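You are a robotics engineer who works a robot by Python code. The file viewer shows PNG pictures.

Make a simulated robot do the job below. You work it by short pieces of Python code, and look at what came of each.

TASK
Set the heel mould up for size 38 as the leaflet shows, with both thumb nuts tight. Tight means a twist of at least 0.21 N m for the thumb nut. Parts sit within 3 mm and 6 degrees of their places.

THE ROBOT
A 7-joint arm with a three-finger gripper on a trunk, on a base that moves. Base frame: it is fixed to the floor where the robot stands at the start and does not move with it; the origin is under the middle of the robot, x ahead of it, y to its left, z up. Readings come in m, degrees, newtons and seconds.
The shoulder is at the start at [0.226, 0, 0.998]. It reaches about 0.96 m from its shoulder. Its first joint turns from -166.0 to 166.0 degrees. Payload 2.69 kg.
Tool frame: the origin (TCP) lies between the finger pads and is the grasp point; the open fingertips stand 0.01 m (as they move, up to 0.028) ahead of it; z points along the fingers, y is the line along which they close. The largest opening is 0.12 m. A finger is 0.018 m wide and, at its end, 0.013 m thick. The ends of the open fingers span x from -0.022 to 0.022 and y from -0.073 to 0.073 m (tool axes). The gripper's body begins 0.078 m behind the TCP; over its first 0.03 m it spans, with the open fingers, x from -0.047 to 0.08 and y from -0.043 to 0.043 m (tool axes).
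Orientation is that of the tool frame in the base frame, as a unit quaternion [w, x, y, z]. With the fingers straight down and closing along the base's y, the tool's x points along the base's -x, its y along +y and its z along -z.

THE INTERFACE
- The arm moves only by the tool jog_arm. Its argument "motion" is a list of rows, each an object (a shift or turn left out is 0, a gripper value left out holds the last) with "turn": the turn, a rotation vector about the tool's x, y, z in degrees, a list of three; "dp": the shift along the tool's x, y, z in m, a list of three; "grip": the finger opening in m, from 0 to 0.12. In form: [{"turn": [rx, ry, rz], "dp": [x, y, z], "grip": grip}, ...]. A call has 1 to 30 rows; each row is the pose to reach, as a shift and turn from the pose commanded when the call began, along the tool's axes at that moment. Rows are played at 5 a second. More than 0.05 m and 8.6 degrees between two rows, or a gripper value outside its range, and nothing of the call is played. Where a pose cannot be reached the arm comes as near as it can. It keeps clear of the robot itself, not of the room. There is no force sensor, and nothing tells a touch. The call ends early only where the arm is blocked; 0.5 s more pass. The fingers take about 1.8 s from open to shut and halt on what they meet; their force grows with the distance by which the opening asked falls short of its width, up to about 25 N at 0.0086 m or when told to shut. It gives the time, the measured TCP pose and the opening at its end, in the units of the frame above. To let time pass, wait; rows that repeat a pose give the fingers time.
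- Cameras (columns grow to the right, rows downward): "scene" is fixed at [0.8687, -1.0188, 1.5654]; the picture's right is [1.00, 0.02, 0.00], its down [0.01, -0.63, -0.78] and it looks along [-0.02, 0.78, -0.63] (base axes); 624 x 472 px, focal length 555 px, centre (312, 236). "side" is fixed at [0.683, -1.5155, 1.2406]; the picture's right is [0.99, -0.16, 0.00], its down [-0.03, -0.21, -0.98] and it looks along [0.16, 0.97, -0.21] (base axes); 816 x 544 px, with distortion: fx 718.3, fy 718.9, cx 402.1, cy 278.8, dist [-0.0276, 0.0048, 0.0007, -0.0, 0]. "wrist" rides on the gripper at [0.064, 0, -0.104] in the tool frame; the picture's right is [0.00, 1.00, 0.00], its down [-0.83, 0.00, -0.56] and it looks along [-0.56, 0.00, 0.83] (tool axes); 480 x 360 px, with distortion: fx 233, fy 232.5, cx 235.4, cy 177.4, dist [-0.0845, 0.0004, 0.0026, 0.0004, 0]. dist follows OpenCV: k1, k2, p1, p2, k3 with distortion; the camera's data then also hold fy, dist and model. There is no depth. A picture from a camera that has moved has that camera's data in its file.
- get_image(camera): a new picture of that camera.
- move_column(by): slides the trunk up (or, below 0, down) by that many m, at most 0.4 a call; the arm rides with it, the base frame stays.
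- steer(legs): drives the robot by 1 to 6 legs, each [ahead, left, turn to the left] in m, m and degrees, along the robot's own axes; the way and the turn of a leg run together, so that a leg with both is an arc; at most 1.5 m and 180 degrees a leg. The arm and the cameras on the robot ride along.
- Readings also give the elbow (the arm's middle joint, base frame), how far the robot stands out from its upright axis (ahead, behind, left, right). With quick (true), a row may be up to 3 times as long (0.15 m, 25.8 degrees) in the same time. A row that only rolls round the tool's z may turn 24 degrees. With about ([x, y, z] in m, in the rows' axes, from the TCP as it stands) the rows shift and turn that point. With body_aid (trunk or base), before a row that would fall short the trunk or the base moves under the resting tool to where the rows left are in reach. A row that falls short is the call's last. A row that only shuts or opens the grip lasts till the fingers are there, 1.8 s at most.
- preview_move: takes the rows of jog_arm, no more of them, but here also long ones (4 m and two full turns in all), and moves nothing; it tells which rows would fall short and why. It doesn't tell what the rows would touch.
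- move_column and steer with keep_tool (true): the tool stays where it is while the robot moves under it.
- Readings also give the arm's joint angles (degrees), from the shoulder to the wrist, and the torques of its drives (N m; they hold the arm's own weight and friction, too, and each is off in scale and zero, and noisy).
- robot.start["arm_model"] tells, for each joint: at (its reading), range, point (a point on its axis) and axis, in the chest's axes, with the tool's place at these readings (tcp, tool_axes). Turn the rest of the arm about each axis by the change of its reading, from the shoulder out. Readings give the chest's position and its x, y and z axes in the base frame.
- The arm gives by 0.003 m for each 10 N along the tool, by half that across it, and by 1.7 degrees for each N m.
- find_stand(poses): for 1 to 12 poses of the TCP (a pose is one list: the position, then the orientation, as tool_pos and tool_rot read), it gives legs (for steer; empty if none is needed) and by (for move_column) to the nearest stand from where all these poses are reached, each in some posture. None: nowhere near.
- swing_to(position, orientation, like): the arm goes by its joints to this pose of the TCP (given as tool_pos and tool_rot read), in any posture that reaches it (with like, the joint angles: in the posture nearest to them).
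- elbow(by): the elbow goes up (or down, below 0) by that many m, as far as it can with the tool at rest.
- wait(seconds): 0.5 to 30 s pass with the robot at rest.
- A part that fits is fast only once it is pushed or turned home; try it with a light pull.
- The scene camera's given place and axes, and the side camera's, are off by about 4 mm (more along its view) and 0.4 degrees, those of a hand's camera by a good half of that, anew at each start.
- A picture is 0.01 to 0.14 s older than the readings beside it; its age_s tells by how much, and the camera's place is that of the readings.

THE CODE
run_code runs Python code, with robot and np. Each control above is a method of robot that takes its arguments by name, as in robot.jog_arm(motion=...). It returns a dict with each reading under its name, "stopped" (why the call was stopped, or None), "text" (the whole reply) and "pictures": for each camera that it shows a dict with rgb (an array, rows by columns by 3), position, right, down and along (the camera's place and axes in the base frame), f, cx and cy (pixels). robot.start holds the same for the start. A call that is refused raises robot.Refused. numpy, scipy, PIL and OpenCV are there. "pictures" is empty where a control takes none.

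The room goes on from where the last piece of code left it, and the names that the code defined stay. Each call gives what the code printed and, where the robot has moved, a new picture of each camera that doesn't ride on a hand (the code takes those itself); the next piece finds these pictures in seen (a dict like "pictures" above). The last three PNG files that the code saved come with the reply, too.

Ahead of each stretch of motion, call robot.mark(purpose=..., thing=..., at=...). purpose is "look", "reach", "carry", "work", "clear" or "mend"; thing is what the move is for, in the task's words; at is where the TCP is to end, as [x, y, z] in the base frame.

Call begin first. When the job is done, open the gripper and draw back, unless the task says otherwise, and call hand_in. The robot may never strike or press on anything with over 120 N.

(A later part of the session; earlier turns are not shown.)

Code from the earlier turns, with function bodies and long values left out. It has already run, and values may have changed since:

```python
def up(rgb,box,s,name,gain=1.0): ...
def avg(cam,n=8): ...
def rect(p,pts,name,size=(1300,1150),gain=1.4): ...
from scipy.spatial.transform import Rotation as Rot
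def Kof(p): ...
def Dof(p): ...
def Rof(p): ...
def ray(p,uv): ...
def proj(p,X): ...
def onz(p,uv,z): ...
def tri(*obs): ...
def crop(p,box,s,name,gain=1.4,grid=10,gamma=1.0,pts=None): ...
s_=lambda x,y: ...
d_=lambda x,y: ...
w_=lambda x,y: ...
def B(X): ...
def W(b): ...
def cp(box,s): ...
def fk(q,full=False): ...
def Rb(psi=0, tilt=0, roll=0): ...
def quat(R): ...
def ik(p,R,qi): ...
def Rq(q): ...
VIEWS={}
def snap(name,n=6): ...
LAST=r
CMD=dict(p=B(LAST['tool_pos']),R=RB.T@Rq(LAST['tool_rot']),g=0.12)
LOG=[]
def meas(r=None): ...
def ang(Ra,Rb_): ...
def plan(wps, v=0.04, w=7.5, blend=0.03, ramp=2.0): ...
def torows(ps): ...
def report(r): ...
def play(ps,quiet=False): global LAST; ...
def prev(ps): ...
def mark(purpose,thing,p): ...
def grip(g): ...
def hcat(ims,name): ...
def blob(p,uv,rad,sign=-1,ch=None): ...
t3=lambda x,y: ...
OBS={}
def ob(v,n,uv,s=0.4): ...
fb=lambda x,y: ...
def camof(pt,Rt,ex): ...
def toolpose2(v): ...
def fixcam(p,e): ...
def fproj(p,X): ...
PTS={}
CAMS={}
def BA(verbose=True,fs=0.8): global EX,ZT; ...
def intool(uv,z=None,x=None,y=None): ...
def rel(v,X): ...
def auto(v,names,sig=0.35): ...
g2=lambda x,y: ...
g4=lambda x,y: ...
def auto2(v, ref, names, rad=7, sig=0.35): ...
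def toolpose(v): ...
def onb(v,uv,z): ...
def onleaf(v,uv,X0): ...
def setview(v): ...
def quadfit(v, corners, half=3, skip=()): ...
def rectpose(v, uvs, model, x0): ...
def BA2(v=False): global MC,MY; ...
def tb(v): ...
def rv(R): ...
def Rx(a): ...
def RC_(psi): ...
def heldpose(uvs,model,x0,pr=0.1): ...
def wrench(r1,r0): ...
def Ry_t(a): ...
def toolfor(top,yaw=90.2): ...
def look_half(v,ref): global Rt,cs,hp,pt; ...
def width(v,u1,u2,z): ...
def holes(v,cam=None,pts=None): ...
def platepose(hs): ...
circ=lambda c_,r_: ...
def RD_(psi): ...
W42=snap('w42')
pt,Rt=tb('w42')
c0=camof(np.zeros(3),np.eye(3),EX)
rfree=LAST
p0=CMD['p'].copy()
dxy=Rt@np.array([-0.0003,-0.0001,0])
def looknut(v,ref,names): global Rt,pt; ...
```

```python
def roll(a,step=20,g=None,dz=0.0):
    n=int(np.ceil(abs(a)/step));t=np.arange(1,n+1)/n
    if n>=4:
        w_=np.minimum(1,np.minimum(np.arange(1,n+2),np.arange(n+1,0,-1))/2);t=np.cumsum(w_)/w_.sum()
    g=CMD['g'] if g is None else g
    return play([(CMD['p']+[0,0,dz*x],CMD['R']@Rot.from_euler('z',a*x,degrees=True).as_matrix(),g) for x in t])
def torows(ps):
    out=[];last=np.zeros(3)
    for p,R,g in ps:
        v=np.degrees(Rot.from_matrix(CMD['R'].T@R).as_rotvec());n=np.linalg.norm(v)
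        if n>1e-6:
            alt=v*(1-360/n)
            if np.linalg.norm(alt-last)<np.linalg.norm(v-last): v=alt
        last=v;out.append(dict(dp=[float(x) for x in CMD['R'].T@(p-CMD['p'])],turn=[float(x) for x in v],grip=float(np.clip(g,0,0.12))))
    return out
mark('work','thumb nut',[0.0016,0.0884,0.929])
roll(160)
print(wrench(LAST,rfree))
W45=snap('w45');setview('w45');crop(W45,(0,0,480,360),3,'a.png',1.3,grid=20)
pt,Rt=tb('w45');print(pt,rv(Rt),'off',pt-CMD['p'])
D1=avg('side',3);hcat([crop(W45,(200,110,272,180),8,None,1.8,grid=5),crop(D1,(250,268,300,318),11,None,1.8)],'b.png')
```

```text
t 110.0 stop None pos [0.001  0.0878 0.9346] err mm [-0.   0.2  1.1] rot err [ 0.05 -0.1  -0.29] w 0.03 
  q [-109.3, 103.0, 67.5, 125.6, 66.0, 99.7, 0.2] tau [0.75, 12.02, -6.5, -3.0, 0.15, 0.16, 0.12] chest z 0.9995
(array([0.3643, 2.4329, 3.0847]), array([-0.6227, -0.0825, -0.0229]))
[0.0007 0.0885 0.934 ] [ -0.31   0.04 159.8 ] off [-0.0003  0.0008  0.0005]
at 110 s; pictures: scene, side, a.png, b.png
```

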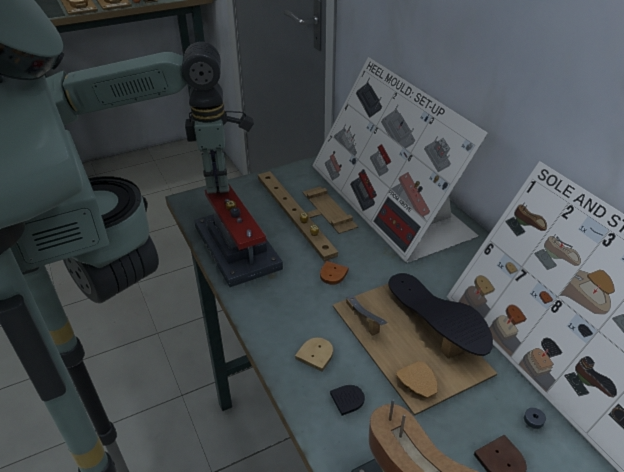

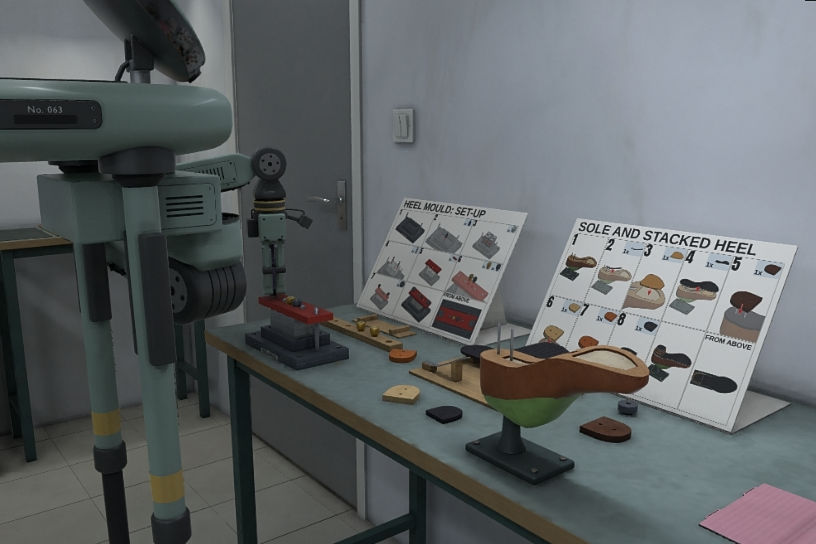

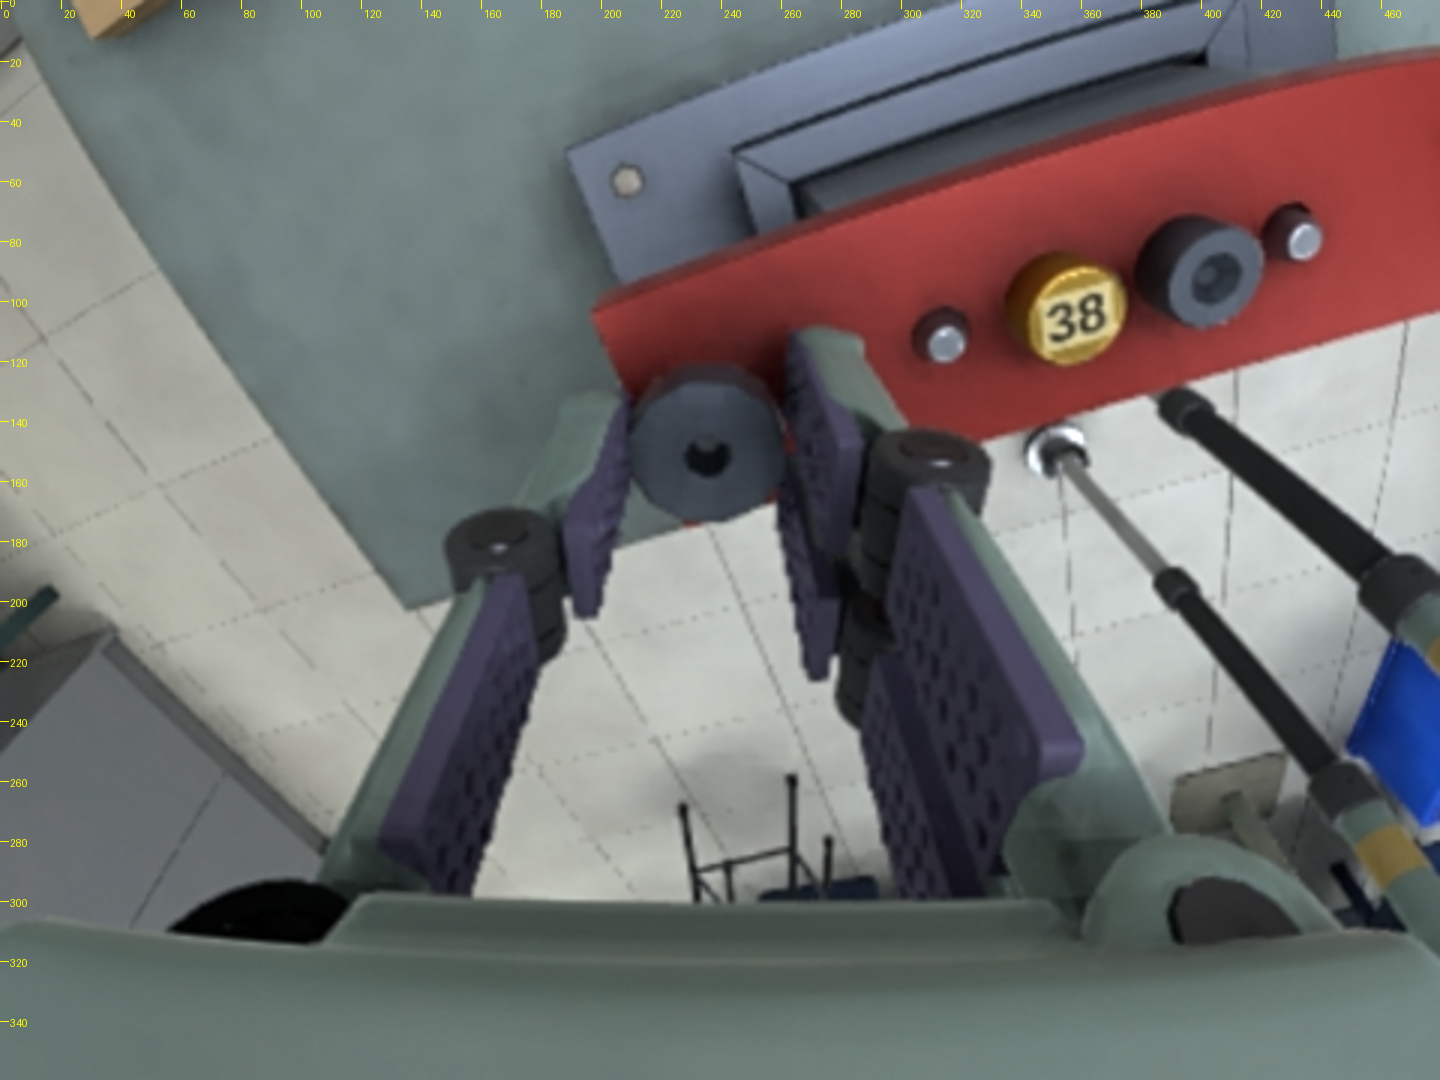

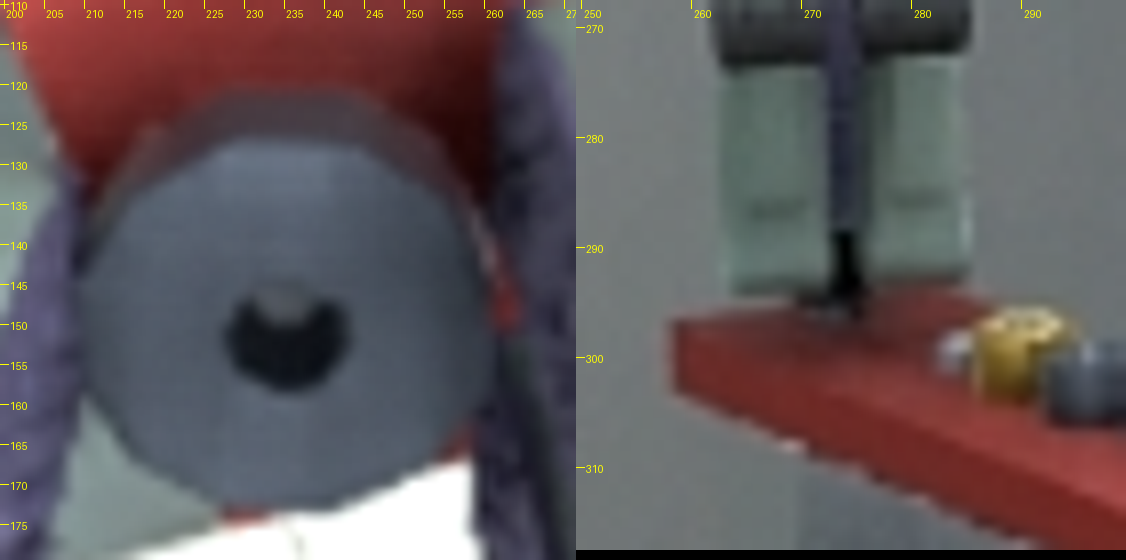

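```python
roll(164)
print(wrench(LAST,rfree))
W46=snap('w46');setview('w46');crop(W46,(0,0,480,360),3,'a.png',1.3,grid=20)
auto2('w46','w44',['scFL','scFR','rh0','rh1','b1','b2'],rad=7);BA2()
pt,Rt=tb('w46');print(pt,rv(Rt),'off',pt-CMD['p'])
D1=avg('side',3);hcat([crop(W46,(200,110,272,180),8,None,1.8,grid=5),crop(D1,(250,268,300,318),11,None,1.8)],'b.png')
```

```text
t 112.4 stop None pos [0.0021 0.0882 0.9328] err mm [ 1.1  0.5 -0.7] rot err [ 0.21 -0.03 -0.19] w 0.03 
  q [-107.9, 100.2, 66.0, 125.5, 67.3, 102.9, 162.7] tau [1.99, 12.39, -7.78, -2.5, 0.12, -0.64, 0.17] chest z 0.9979
(array([-1.0998,  5.7766,  1.2721]), array([-1.105 ,  0.3087,  0.0287]))
  scFL [242.  52.] [-1.  -0.5] 0.94 
  scFR [36. 77.] [0.5 0. ] 0.91 
  rh0 [331. 220.] [1. 4.] 0.08 skipped
  rh1 [293. 222.] [ 4.   -0.75] 0.42 skipped
  b1 [178. 237.] [ 4.   -0.25] 0.34 skipped
  b2 [140. 238.] [ 3.25 -4.  ] 0.2 skipped
EX mm [-2.1053  0.1709  3.5746] deg [ 0.2052 -0.0835 -0.4478] sd [0.2008 0.1733 0.8094] [0.0428 0.0469 0.0518] tips [0.0092 0.028  0.0003] rms 0.5362616938301764
mould centre [0.0016 0.0019 0.8244] yaw 0.25
[0.0016 0.0879 0.9333] [-0.01 -0.   -4.22] off [ 0.0006  0.0002 -0.0002]
at 112 s; pictures: scene, side, a.png, b.png
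```

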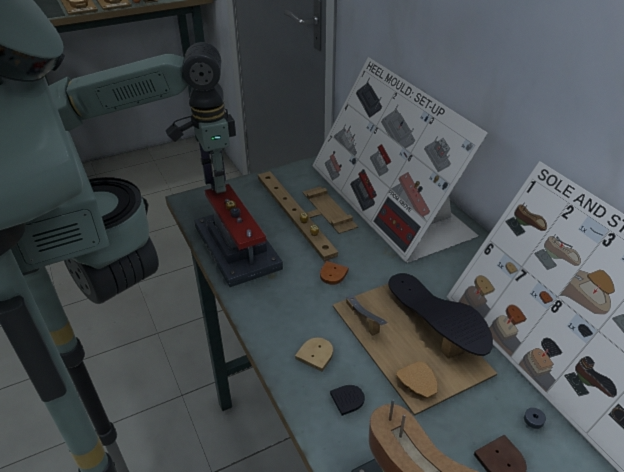

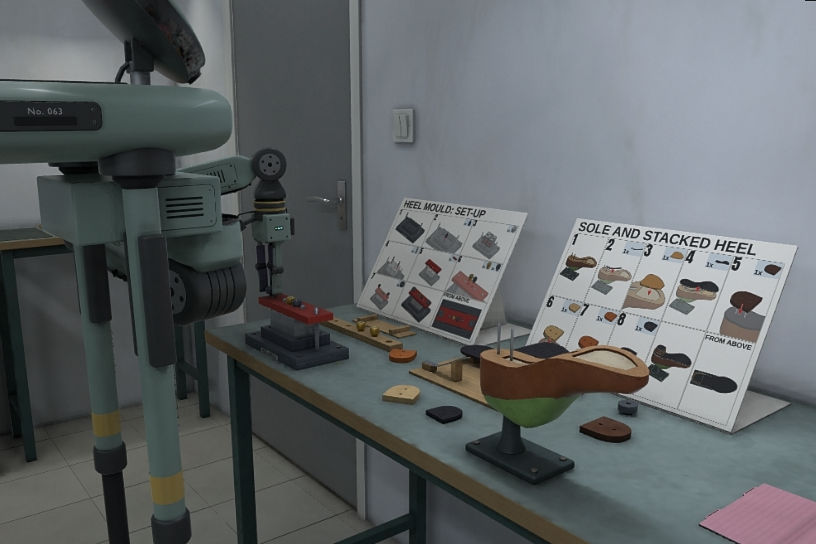

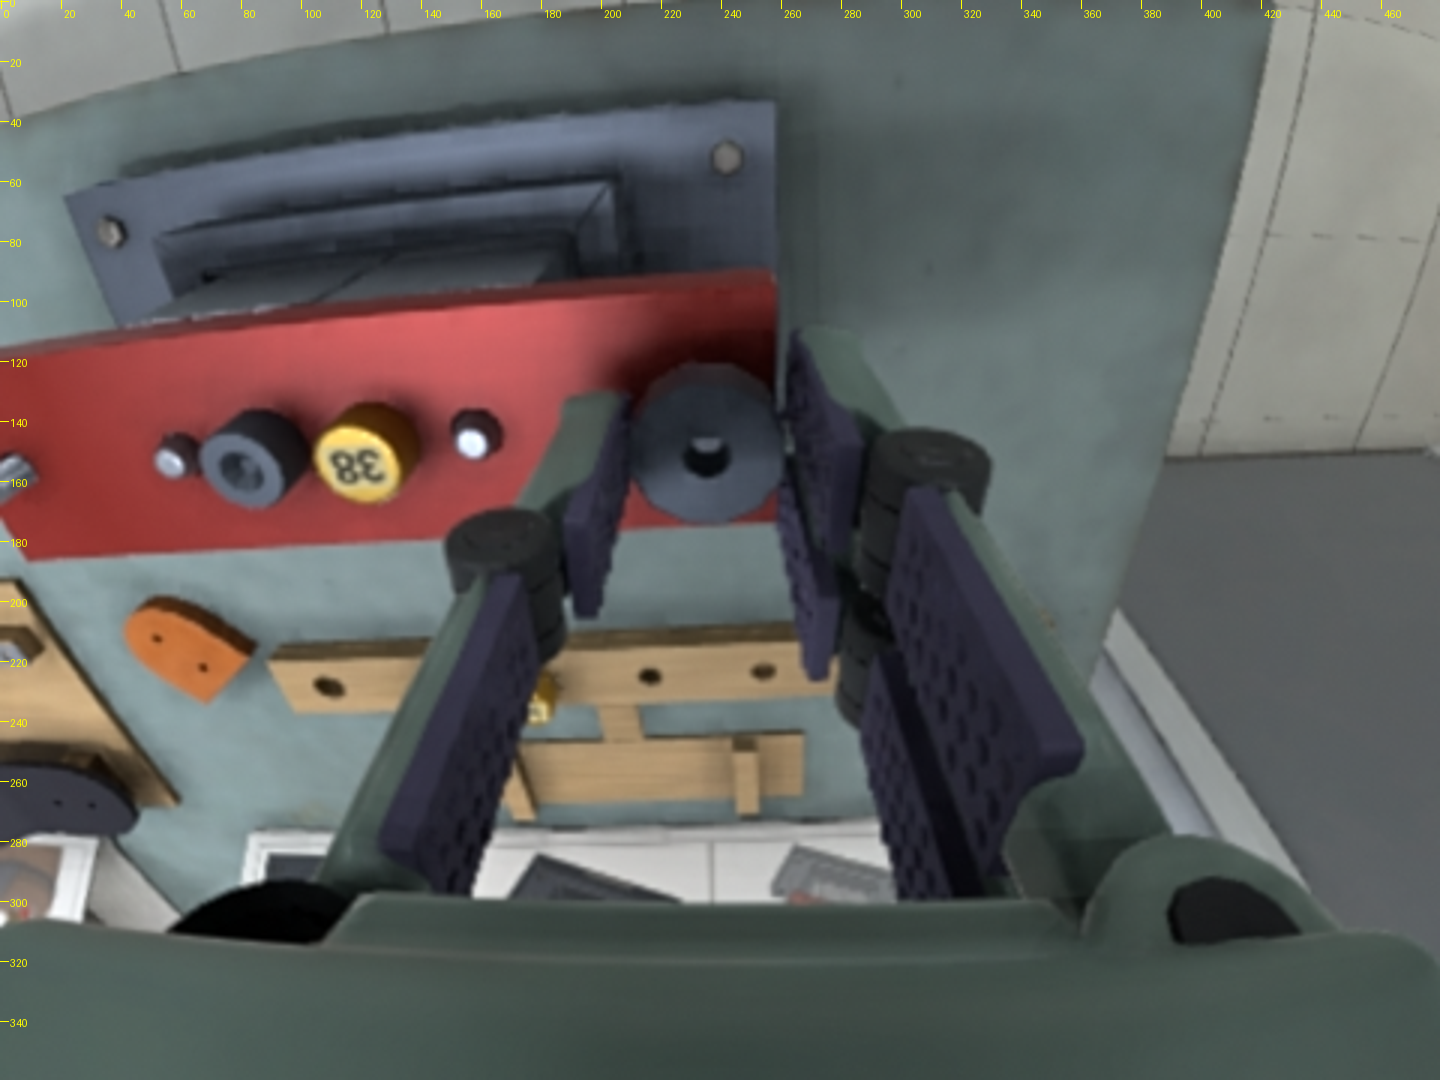

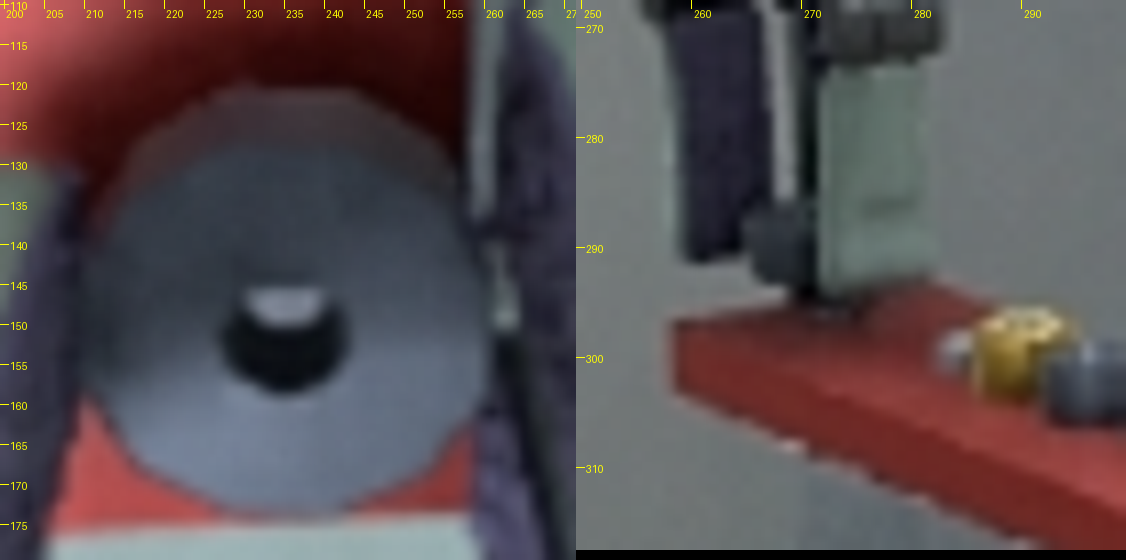

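```python
def rollrows(a,g,dz=0.0,step=22.5):
    n=int(np.ceil(abs(a)/step));t=np.arange(1,n+1)/n
    if n>=4:
        w_=np.minimum(1,np.minimum(np.arange(1,n+2),np.arange(n+1,0,-1))/2);t=np.cumsum(w_)/w_.sum()
    return [(CMD['p']+[0,0,dz*x],CMD['R']@Rot.from_euler('z',a*x,degrees=True).as_matrix(),g) for x in t]
def stroke(a,g,dz):
    first=[(CMD['p'].copy(),CMD['R'],g)] if abs(g-CMD['g'])>1e-6 else []
    try: return play(first+rollrows(a,g,dz))
    except robot.Refused as e:
        print('refused:',e)
        rows=[(p+[0,0,dz*0.6],R,g_) for p,R,g_ in rollrows(a,g,0)]
        return play(first+[(CMD['p']+[0,0,dz*0.6],CMD['R'],g)]+rows)
def windback(a):
    return play([(CMD['p'].copy(),CMD['R'],0.039)]+rollrows(-a,0.039))
windback(330);rfree=LAST
W47=snap('w47');setview('w47');auto2('w47','w44',['scFL','scFR','rh0','rh1','b1','b2'],rad=7);BA2();pt,Rt=tb('w47');print(pt,rv(Rt),'off',pt-CMD['p'])
i1=crop(W47,(200,110,272,180),8,None,1.8,grid=5)
stroke(330,0.026,-0.0022);print(wrench(LAST,rfree))
W48=snap('w48');setview('w48');auto2('w48','w46',['scFL','scFR','rh2','or1','or2'],rad=7);BA2();pt,Rt=tb('w48');print(pt,rv(Rt),'off',pt-CMD['p'])
D1=avg('side',3);hcat([i1,crop(W48,(200,110,272,180),8,None,1.8,grid=5),crop(D1,(250,268,300,318),11,None,1.8)],'b.png')
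```

```text
t 116.7 stop None pos [0.0009 0.0877 0.9321] err mm [-0.1 -0.  -1.4] rot err [ 0.04 -0.1  -0.04] w 0.0389 
  q [-112.0, 110.1, 70.5, 125.6, 62.6, 93.1, -162.9] tau [-0.07, 12.57, -7.39, -3.38, 0.09, -0.03, 0.09] chest z 0.9982
  scFL [213.  57.] [-1.25 -0.75] 0.97 
  scFR [ 77. 166.] [ 0.   -0.25] 0.96 
  rh0 [396. 167.] [-0.25 -0.75] 0.99 
  rh1 [355. 187.] [ 0.   -0.75] 0.99 
  b1 [249. 245.] [ 0.   -0.75] 0.96 
  b2 [218. 259.] [-0.5  -0.25] 0.95 
EX mm [-2.1106  0.1884  3.5977] deg [ 0.2032 -0.0865 -0.448 ] sd [0.1989 0.1723 0.8081] [0.0419 0.0458 0.0517] tips [0.0092 0.028  0.0003] rms 0.5386750509904824
mould centre [0.0016 0.0019 0.8244] yaw 0.26
[0.0015 0.0883 0.9329] [  0.04  -0.09 -34.1 ] off [ 0.0005  0.0006 -0.0006]
t 120.8 stop None pos [0.0015 0.0886 0.9317] err mm [0.5 0.9 0.4] rot err [-0.26 -0.01 -0.07] w 0.03 
  q [-108.0, 100.0, 66.6, 125.6, 67.5, 102.5, 162.9] tau [0.26, 12.33, -6.9, -3.32, 0.69, 0.05, 0.18] chest z 0.9992
(array([-1.5289, -1.1142,  2.3097]), array([-0.3489, -0.1985,  0.0921]))
  scFL [242.  52.] [-0.75 -0.25] 0.98 
  scFR [36. 77.] [-0.25  0.5 ] 0.99 
  rh2 [255. 224.] [0. 0.] 0.99 
  or1 [ 53. 213.] [-0.25  1.  ] 0.98 
  or2 [ 68. 222.] [-0.25  0.5 ] 0.98 
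EX mm [-2.13    0.1868  3.6051] deg [ 0.2004 -0.0808 -0.447 ] sd [0.1979 0.1719 0.8072] [0.0415 0.0455 0.0515] tips [0.0092 0.028  0.0003] rms 0.5385550810545727
mould centre [0.0016 0.0018 0.8244] yaw 0.27
[0.0017 0.0882 0.9319] [-0.25  0.08 -4.23] off [0.0007 0.0005 0.0006]
at 121 s; pictures: scene, side, b.png
```

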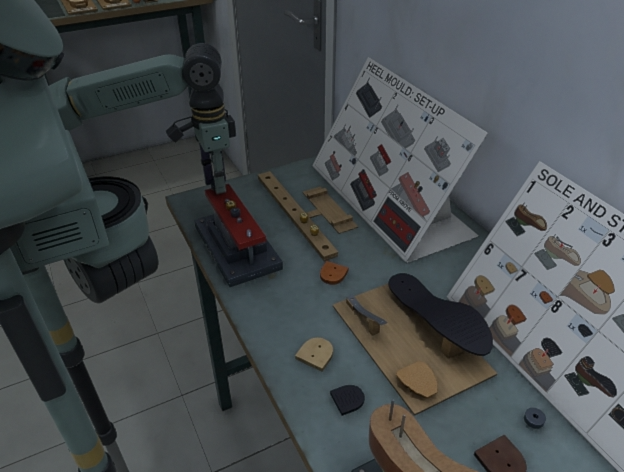

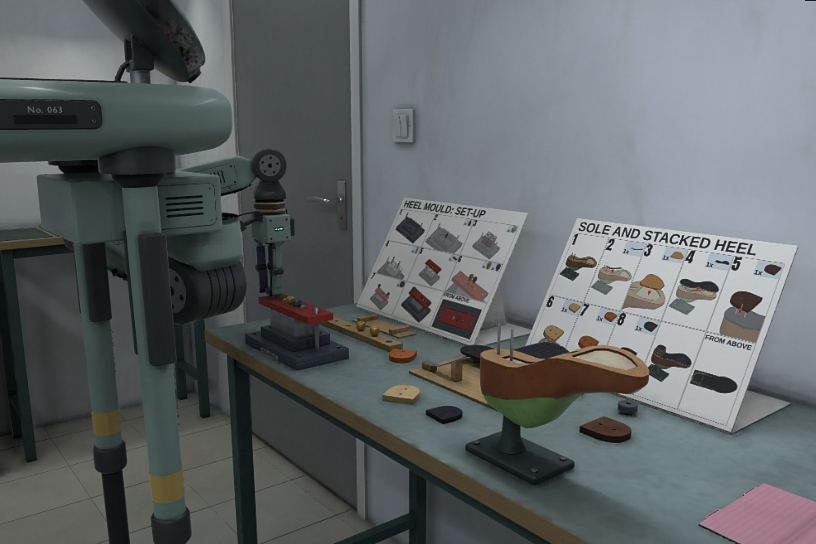

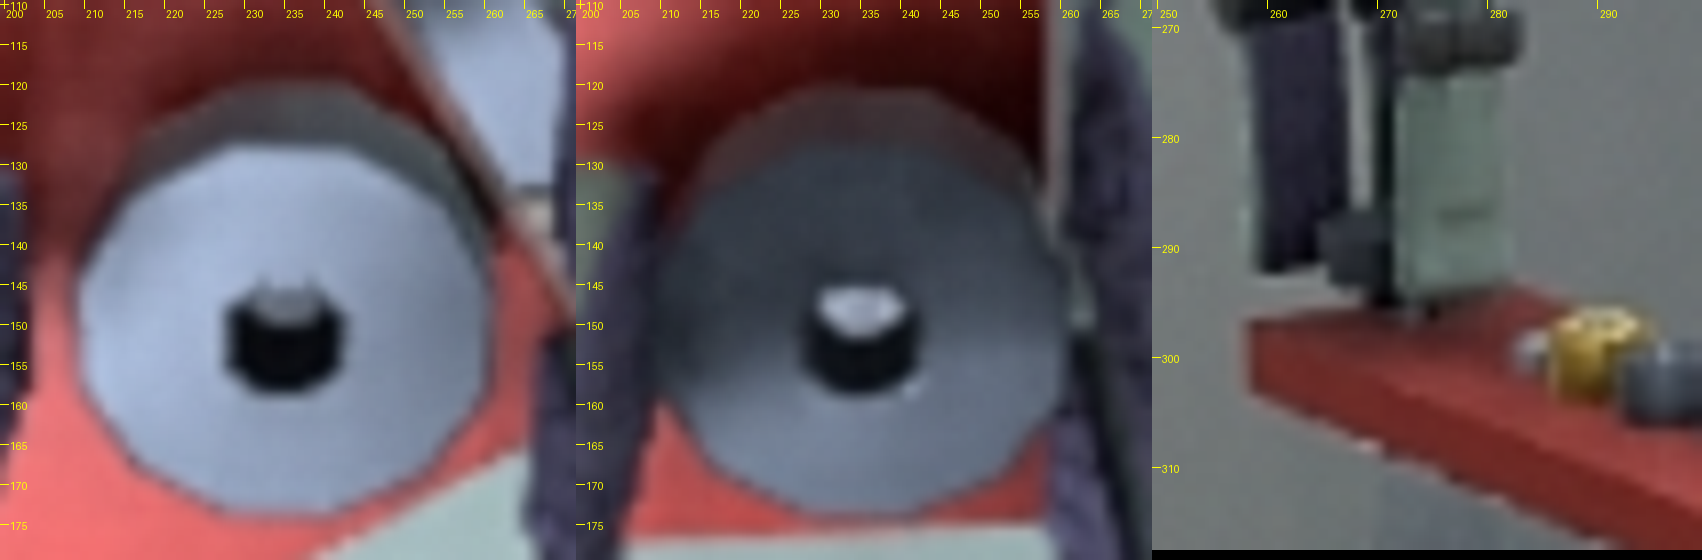

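```python
CMD_keep=None
windback(330);rfree=LAST
stroke(330,0.026,-0.0010);print(wrench(LAST,rfree))
W49=snap('w49');setview('w49');auto2('w49','w48',['scFL','scFR','rh2','or1','or2'],rad=7);BA2();pt,Rt=tb('w49');print(pt,rv(Rt),'off',pt-CMD['p'])
D1=avg('side',3);hcat([crop(W48,(200,110,272,180),8,None,1.8,grid=5),crop(W49,(200,110,272,180),8,None,1.8,grid=5),crop(D1,(250,268,300,318),11,None,1.8)],'b.png')
```

```text
t 124.9 stop None pos [0.0013 0.0883 0.9312] err mm [ 0.2  0.6 -0.1] rot err [ 0.45 -0.08 -0.04] w 0.0388 
  q [-111.9, 109.8, 70.6, 125.8, 63.0, 93.3, -163.2] tau [0.74, 12.42, -7.56, -4.0, 0.05, 0.11, 0.14] chest z 0.9976
t 128.9 stop None pos [0.0016 0.087  0.929 ] err mm [ 0.5 -0.7 -1.3] rot err [-0.04 -0.08 -0.19] w 0.0297 
  q [-108.3, 100.3, 66.9, 125.9, 67.6, 101.9, 163.0] tau [0.65, 12.89, -7.82, -3.08, 0.19, 0.21, 0.13] chest z 0.9988
(array([2.1508, 2.0484, 0.3803]), array([-0.6525,  0.461 , -0.0119]))
  scFL [243.  52.] [-1.75 -0.75] 0.99 
  scFR [35. 78.] [-1.  -0.5] 0.98 
  rh2 [256. 225.] [-1.  -0.5] 0.99 
  or1 [ 52. 214.] [-1.   -0.25] 0.99 
  or2 [ 67. 224.] [-1.   -0.25] 0.98 
EX mm [-2.1353  0.1931  3.5983] deg [ 0.1969 -0.0794 -0.4511] sd [0.1971 0.1719 0.8072] [0.0411 0.0453 0.0513] tips [0.0092 0.028  0.0003] rms 0.5404757559446327
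mould centre [0.0016 0.0018 0.8244] yaw 0.28
[0.0015 0.0879 0.9302] [-0.13 -0.04 -4.14] off [ 0.0004  0.0002 -0.0001]
at 129 s; pictures: scene, side, b.png
```

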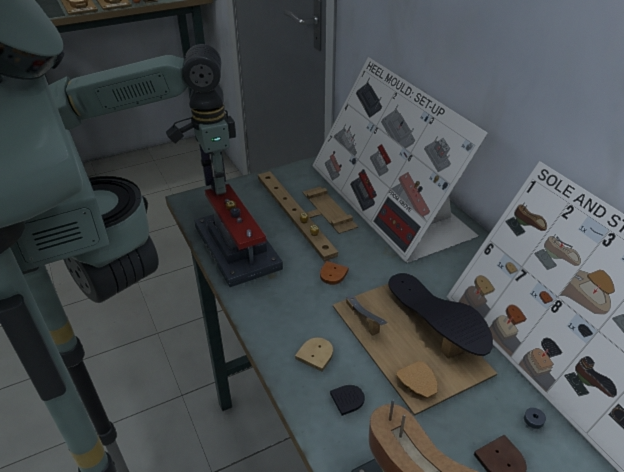

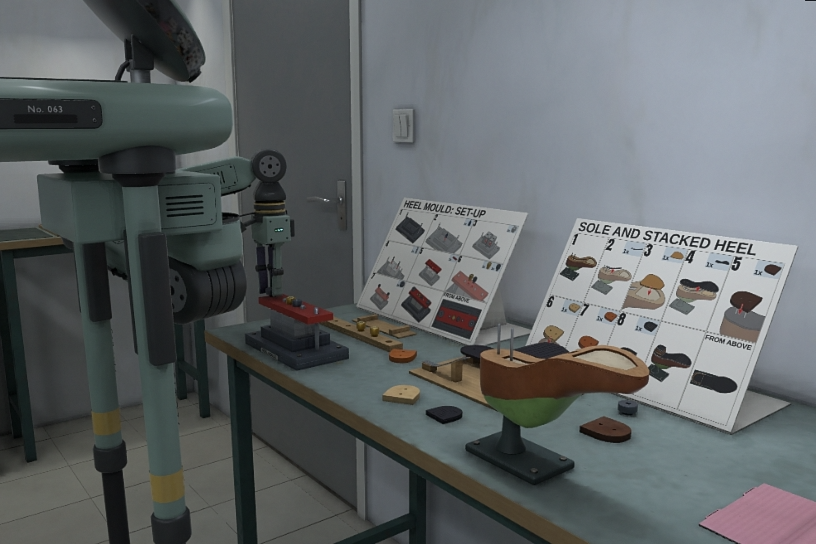

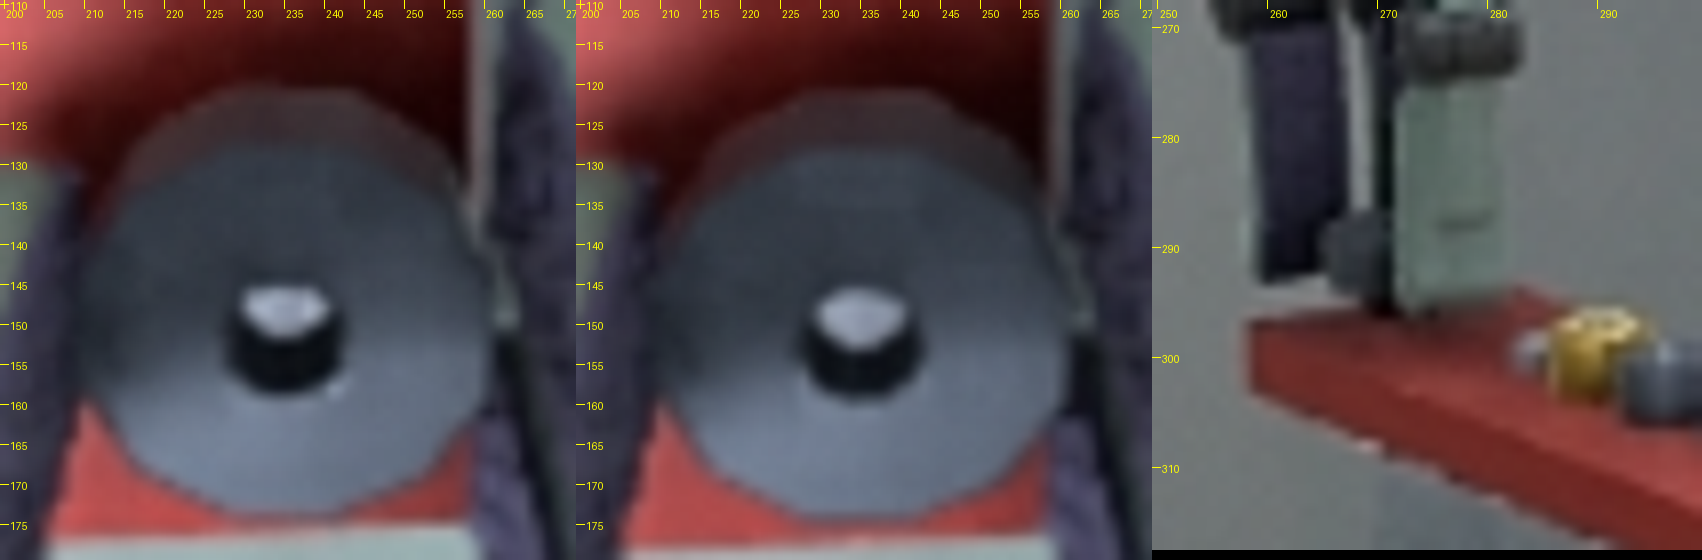

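```python
windback(330);rfree=LAST
stroke(330,0.026,-0.0010);print(wrench(LAST,rfree))
W50=snap('w50');setview('w50');auto2('w50','w49',['scFL','scFR','rh2','or1','or2'],rad=7);BA2();pt,Rt=tb('w50');print(pt,rv(Rt),'off',pt-CMD['p'])
D1=avg('side',3);hcat([crop(W49,(200,110,272,180),8,None,1.8,grid=5),crop(W50,(200,110,272,180),8,None,1.8,grid=5),crop(D1,(250,268,300,318),11,None,1.8)],'b.png')
```

```text
t 133.0 stop None pos [0.0015 0.0876 0.9305] err mm [ 0.4 -0.1  0.2] rot err [0.51 0.02 0.07] w 0.0385 
  q [-111.7, 109.5, 70.7, 125.8, 63.4, 93.4, -163.3] tau [0.21, 12.2, -7.36, -3.44, 0.09, 0.09, 0.15] chest z 0.9976
t 137.0 stop None pos [0.0022 0.088  0.9282] err mm [ 1.1  0.3 -1.1] rot err [0.02 0.14 0.04] w 0.0298 
  q [-108.2, 100.8, 67.0, 125.7, 67.3, 101.9, 162.9] tau [0.77, 12.76, -7.87, -3.04, 0.24, 0.28, 0.14] chest z 0.9961
(array([-0.5232,  1.5098, -1.263 ]), array([-0.5623, -0.2421, -0.0072]))
  scFL [241.  53.] [-0.75 -0.5 ] 0.99 
  scFR [33. 79.] [-0.25  0.  ] 0.98 
  rh2 [255. 226.] [-0.25  0.  ] 0.99 
  or1 [ 50. 215.] [-0.25  0.  ] 0.99 
  or2 [ 66. 225.] [-0.25  0.  ] 0.99 
EX mm [-2.1437  0.1993  3.5985] deg [ 0.1973 -0.0774 -0.4529] sd [0.1964 0.1717 0.807 ] [0.0409 0.0451 0.0511] tips [0.0092 0.028  0.0003] rms 0.53792985203729
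mould centre [0.0015 0.0018 0.8244] yaw 0.29
[0.0016 0.088  0.9287] [-0.04  0.21 -4.08] off [ 0.0005  0.0003 -0.0006]
at 137 s; pictures: scene, side, b.png
```

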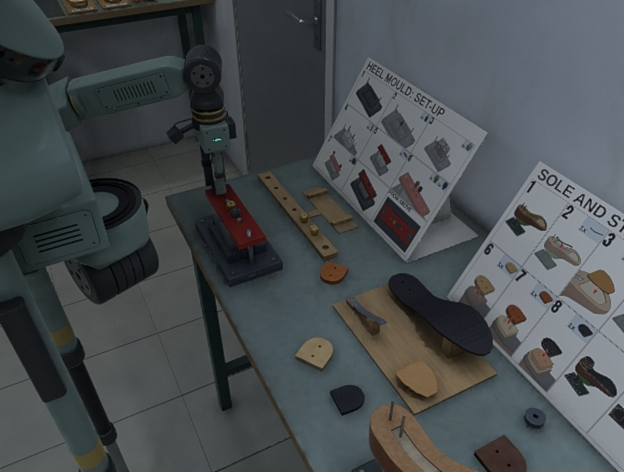

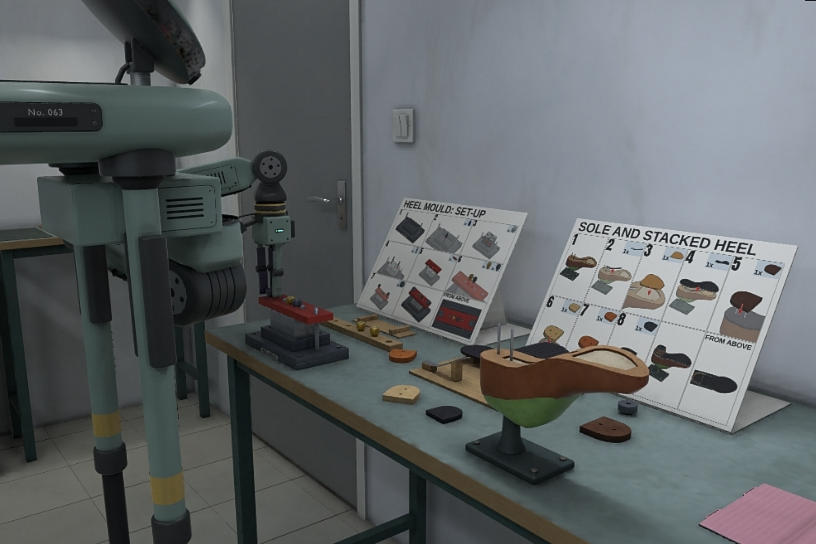

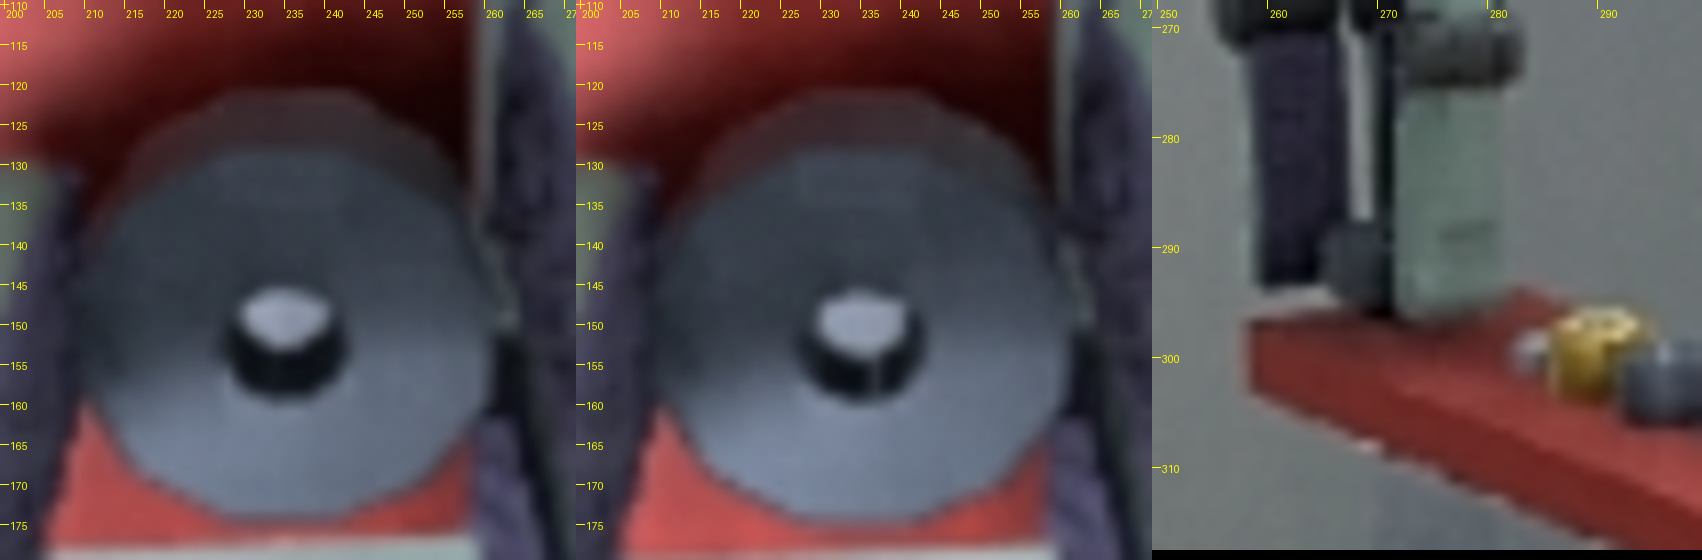

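```python
print([ (round(l[1]['time'],1),l[1]['joint angles'][6],l[1]['joint torques'][6],l[1]['width']) for l in LOG[-14:]])
mark('work','left thumb nut',CMD['p'])
r=windback(330)
print(r['joint torques'],r['joint angles'])
a=snap('w51')
r=stroke(100,0.026,-0.0004)
print(r['joint torques'],r['joint angles'],r['width'])
b=snap('w52')
hcat([crop(a,(120,40,360,260),3,None,1.0),crop(b,(120,40,360,260),3,None,1.0)],'a.png')
```

```text
[(96.8, 46.6, 0.11, 0.0276), (100.6, -24.9, 0.15, 0.0431), (102.4, -25.5, 0.07, 0.03), (106.2, -156.7, 0.14, 0.03), (107.4, -157.0, 0.12, 0.03), (107.8, -157.0, 0.05, 0.03), (110.0, 0.2, 0.12, 0.03), (112.4, 162.7, 0.17, 0.03), (116.7, -162.9, 0.09, 0.0389), (120.8, 162.9, 0.18, 0.03), (124.9, -163.2, 0.14, 0.0388), (128.9, 163.0, 0.13, 0.0297), (133.0, -163.3, 0.15, 0.0385), (137.0, 162.9, 0.14, 0.0298)]
t 141.1 stop None pos [0.0018 0.0872 0.9289] err mm [ 0.8 -0.5 -0.4] rot err [ 0.36 -0.02  0.07] w 0.0387 
  q [-112.1, 109.9, 70.8, 126.0, 63.0, 92.8, -163.1] tau [0.04, 12.34, -7.25, -3.52, 0.1, -0.05, 0.11] chest z 0.998
[0.04, 12.34, -7.25, -3.52, 0.1, -0.05, 0.11] [-112.1, 109.9, 70.8, 126.0, 63.0, 92.8, -163.1]
t 143.1 stop None pos [0.001  0.0886 0.9282] err mm [-0.   1.  -0.7] rot err [ 0.38 -0.3  -0.14] w 0.0298 
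  q [-109.4, 102.6, 67.9, 126.3, 66.9, 99.5, -66.1] tau [0.07, 12.41, -7.76, -1.9, -0.63, 0.15, 0.13] chest z 0.9983
[0.07, 12.41, -7.76, -1.9, -0.63, 0.15, 0.13] [-109.4, 102.6, 67.9, 126.3, 66.9, 99.5, -66.1] 0.0298
at 143 s; pictures: scene, side, a.png
```

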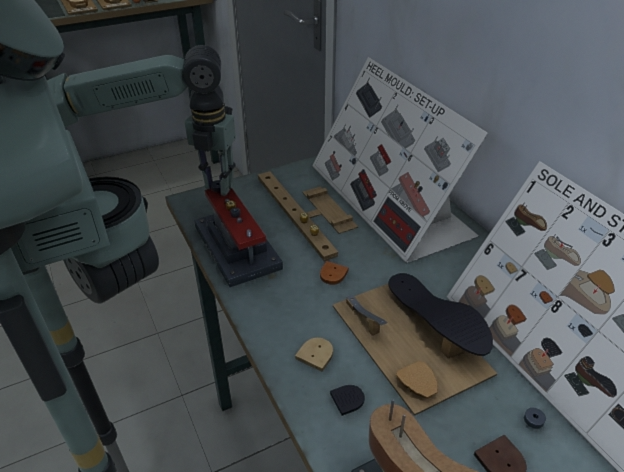

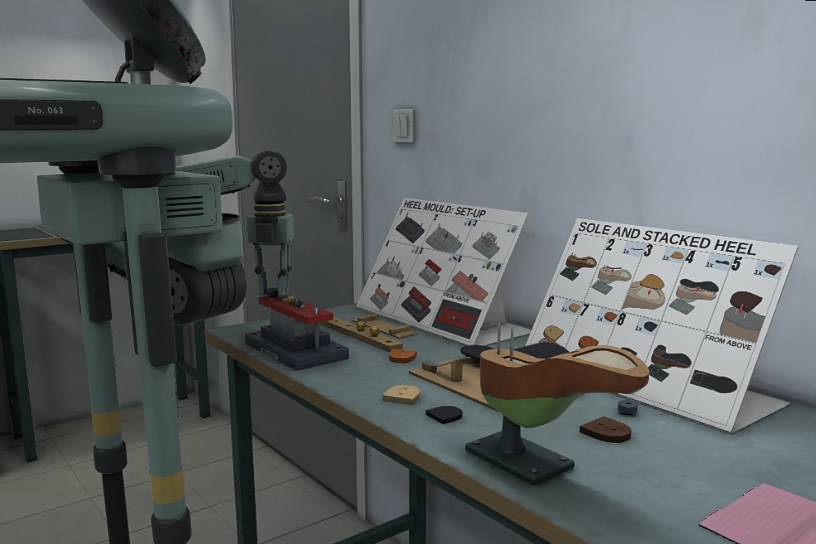

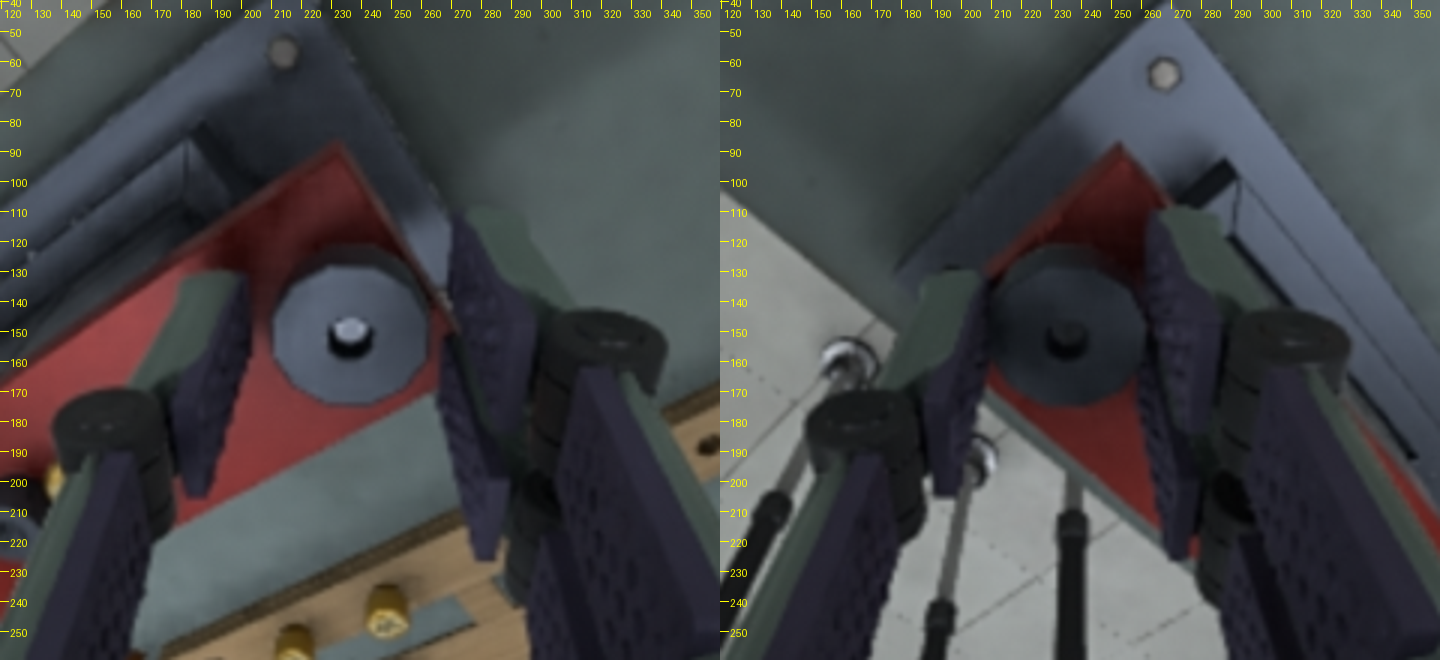

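```python
r=stroke(110,0.026,-0.0003)
print(r['joint torques'],r['joint angles'],r['width'])
b=snap('w53')
if r['joint torques'][6]<0.26:
    r=stroke(120,0.026,-0.0003)
    print(r['joint torques'],r['joint angles'],r['width'])
c=snap('w54')
hcat([crop(b,(120,40,360,260),3,None,1.0),crop(c,(120,40,360,260),3,None,1.0)],'a.png')
```

```text
t 144.7 stop None pos [0.0011 0.0885 0.9278] err mm [ 0.1  0.8 -0.8] rot err [-0.06  0.   -0.09] w 0.0298 
  q [-109.2, 102.5, 68.2, 126.0, 66.7, 99.5, 43.7] tau [0.8, 12.4, -7.48, -3.28, 0.12, 0.32, 0.2] chest z 1.0002
[0.8, 12.4, -7.48, -3.28, 0.12, 0.32, 0.2] [-109.2, 102.5, 68.2, 126.0, 66.7, 99.5, 43.7] 0.0298
t 146.5 stop None pos [0.0007 0.0888 0.928 ] err mm [-0.3  1.1 -0.3] rot err [ 0.02  0.14 -0.07] w 0.0298 
  q [-108.3, 101.2, 67.1, 125.6, 67.0, 101.6, 163.0] tau [1.58, 12.77, -7.93, -3.26, 0.1, -0.53, 0.16] chest z 0.9961
[1.58, 12.77, -7.93, -3.26, 0.1, -0.53, 0.16] [-108.3, 101.2, 67.1, 125.6, 67.0, 101.6, 163.0] 0.0298
at 146 s; pictures: scene, side, a.png
```

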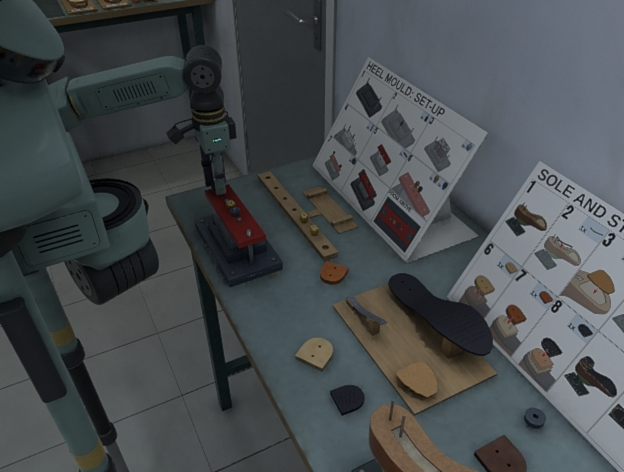

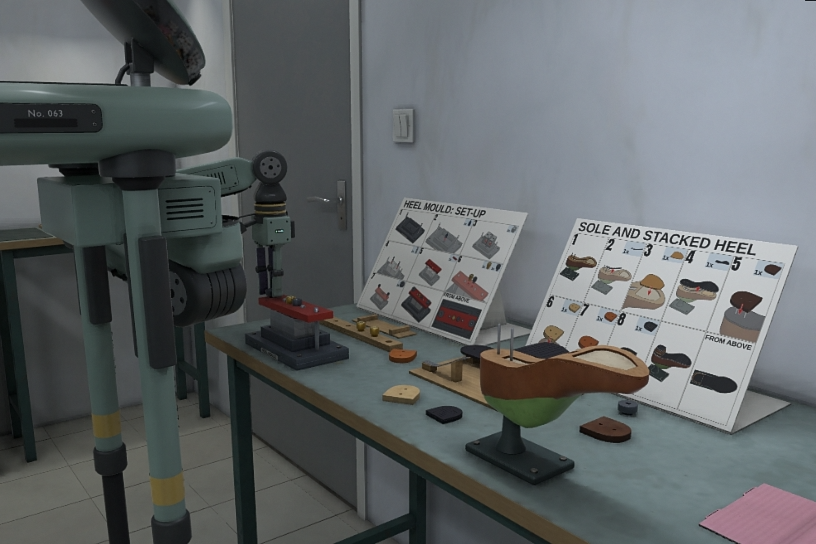

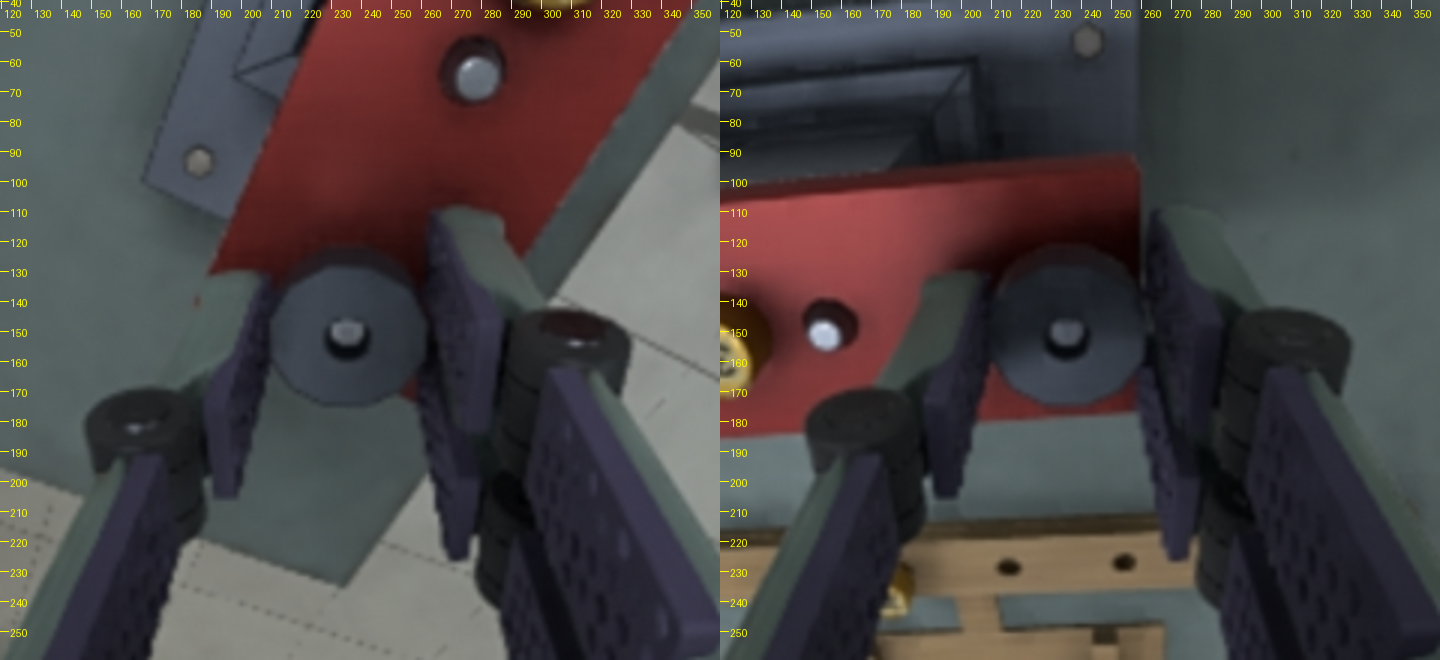

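```python
S=avg('side',16); C=avg('scene',16)
print(type(S))
hcat([crop(S,(250,275,310,325),12,None,2.0),crop(C,(195,170,255,220),12,None,2.0)],'a.png')
print([k for k in VIEWS if k.startswith('w')][-12:])
hcat([crop(VIEWS[k],(200,110,270,185),7,None,1.5) for k in ('w50','w51','w54')],'b.png')
for k in [k for k in VIEWS if k.startswith('w')][-10:]:
    v=VIEWS[k]; print(k,v['read']['time'],v['read']['tool_pos'],v['read']['joint angles'][6],v['read']['width'])
```

```text
<class 'dict'>
['w43', 'w44', 'w45', 'w46', 'w47', 'w48', 'w49', 'w50', 'w51', 'w52', 'w53', 'w54']
w45 110.0 [0.6494, -0.0401, 0.9346] 0.2 0.03
w46 112.4 [0.6502, -0.0393, 0.9328] 162.7 0.03
w47 116.7 [0.6494, -0.0403, 0.9321] -162.9 0.0389
w48 120.8 [0.6495, -0.0392, 0.9317] 162.9 0.03
w49 128.9 [0.6503, -0.0406, 0.929] 163.0 0.0297
w50 137.0 [0.6503, -0.0394, 0.9282] 162.9 0.0298
w51 141.1 [0.6504, -0.0403, 0.9289] -163.1 0.0387
w52 143.1 [0.649, -0.0394, 0.9282] -66.1 0.0298
w53 144.7 [0.6492, -0.0395, 0.9278] 43.7 0.0298
w54 146.5 [0.6487, -0.0394, 0.928] 163.0 0.0298
at 146 s; pictures: a.png, b.png
```

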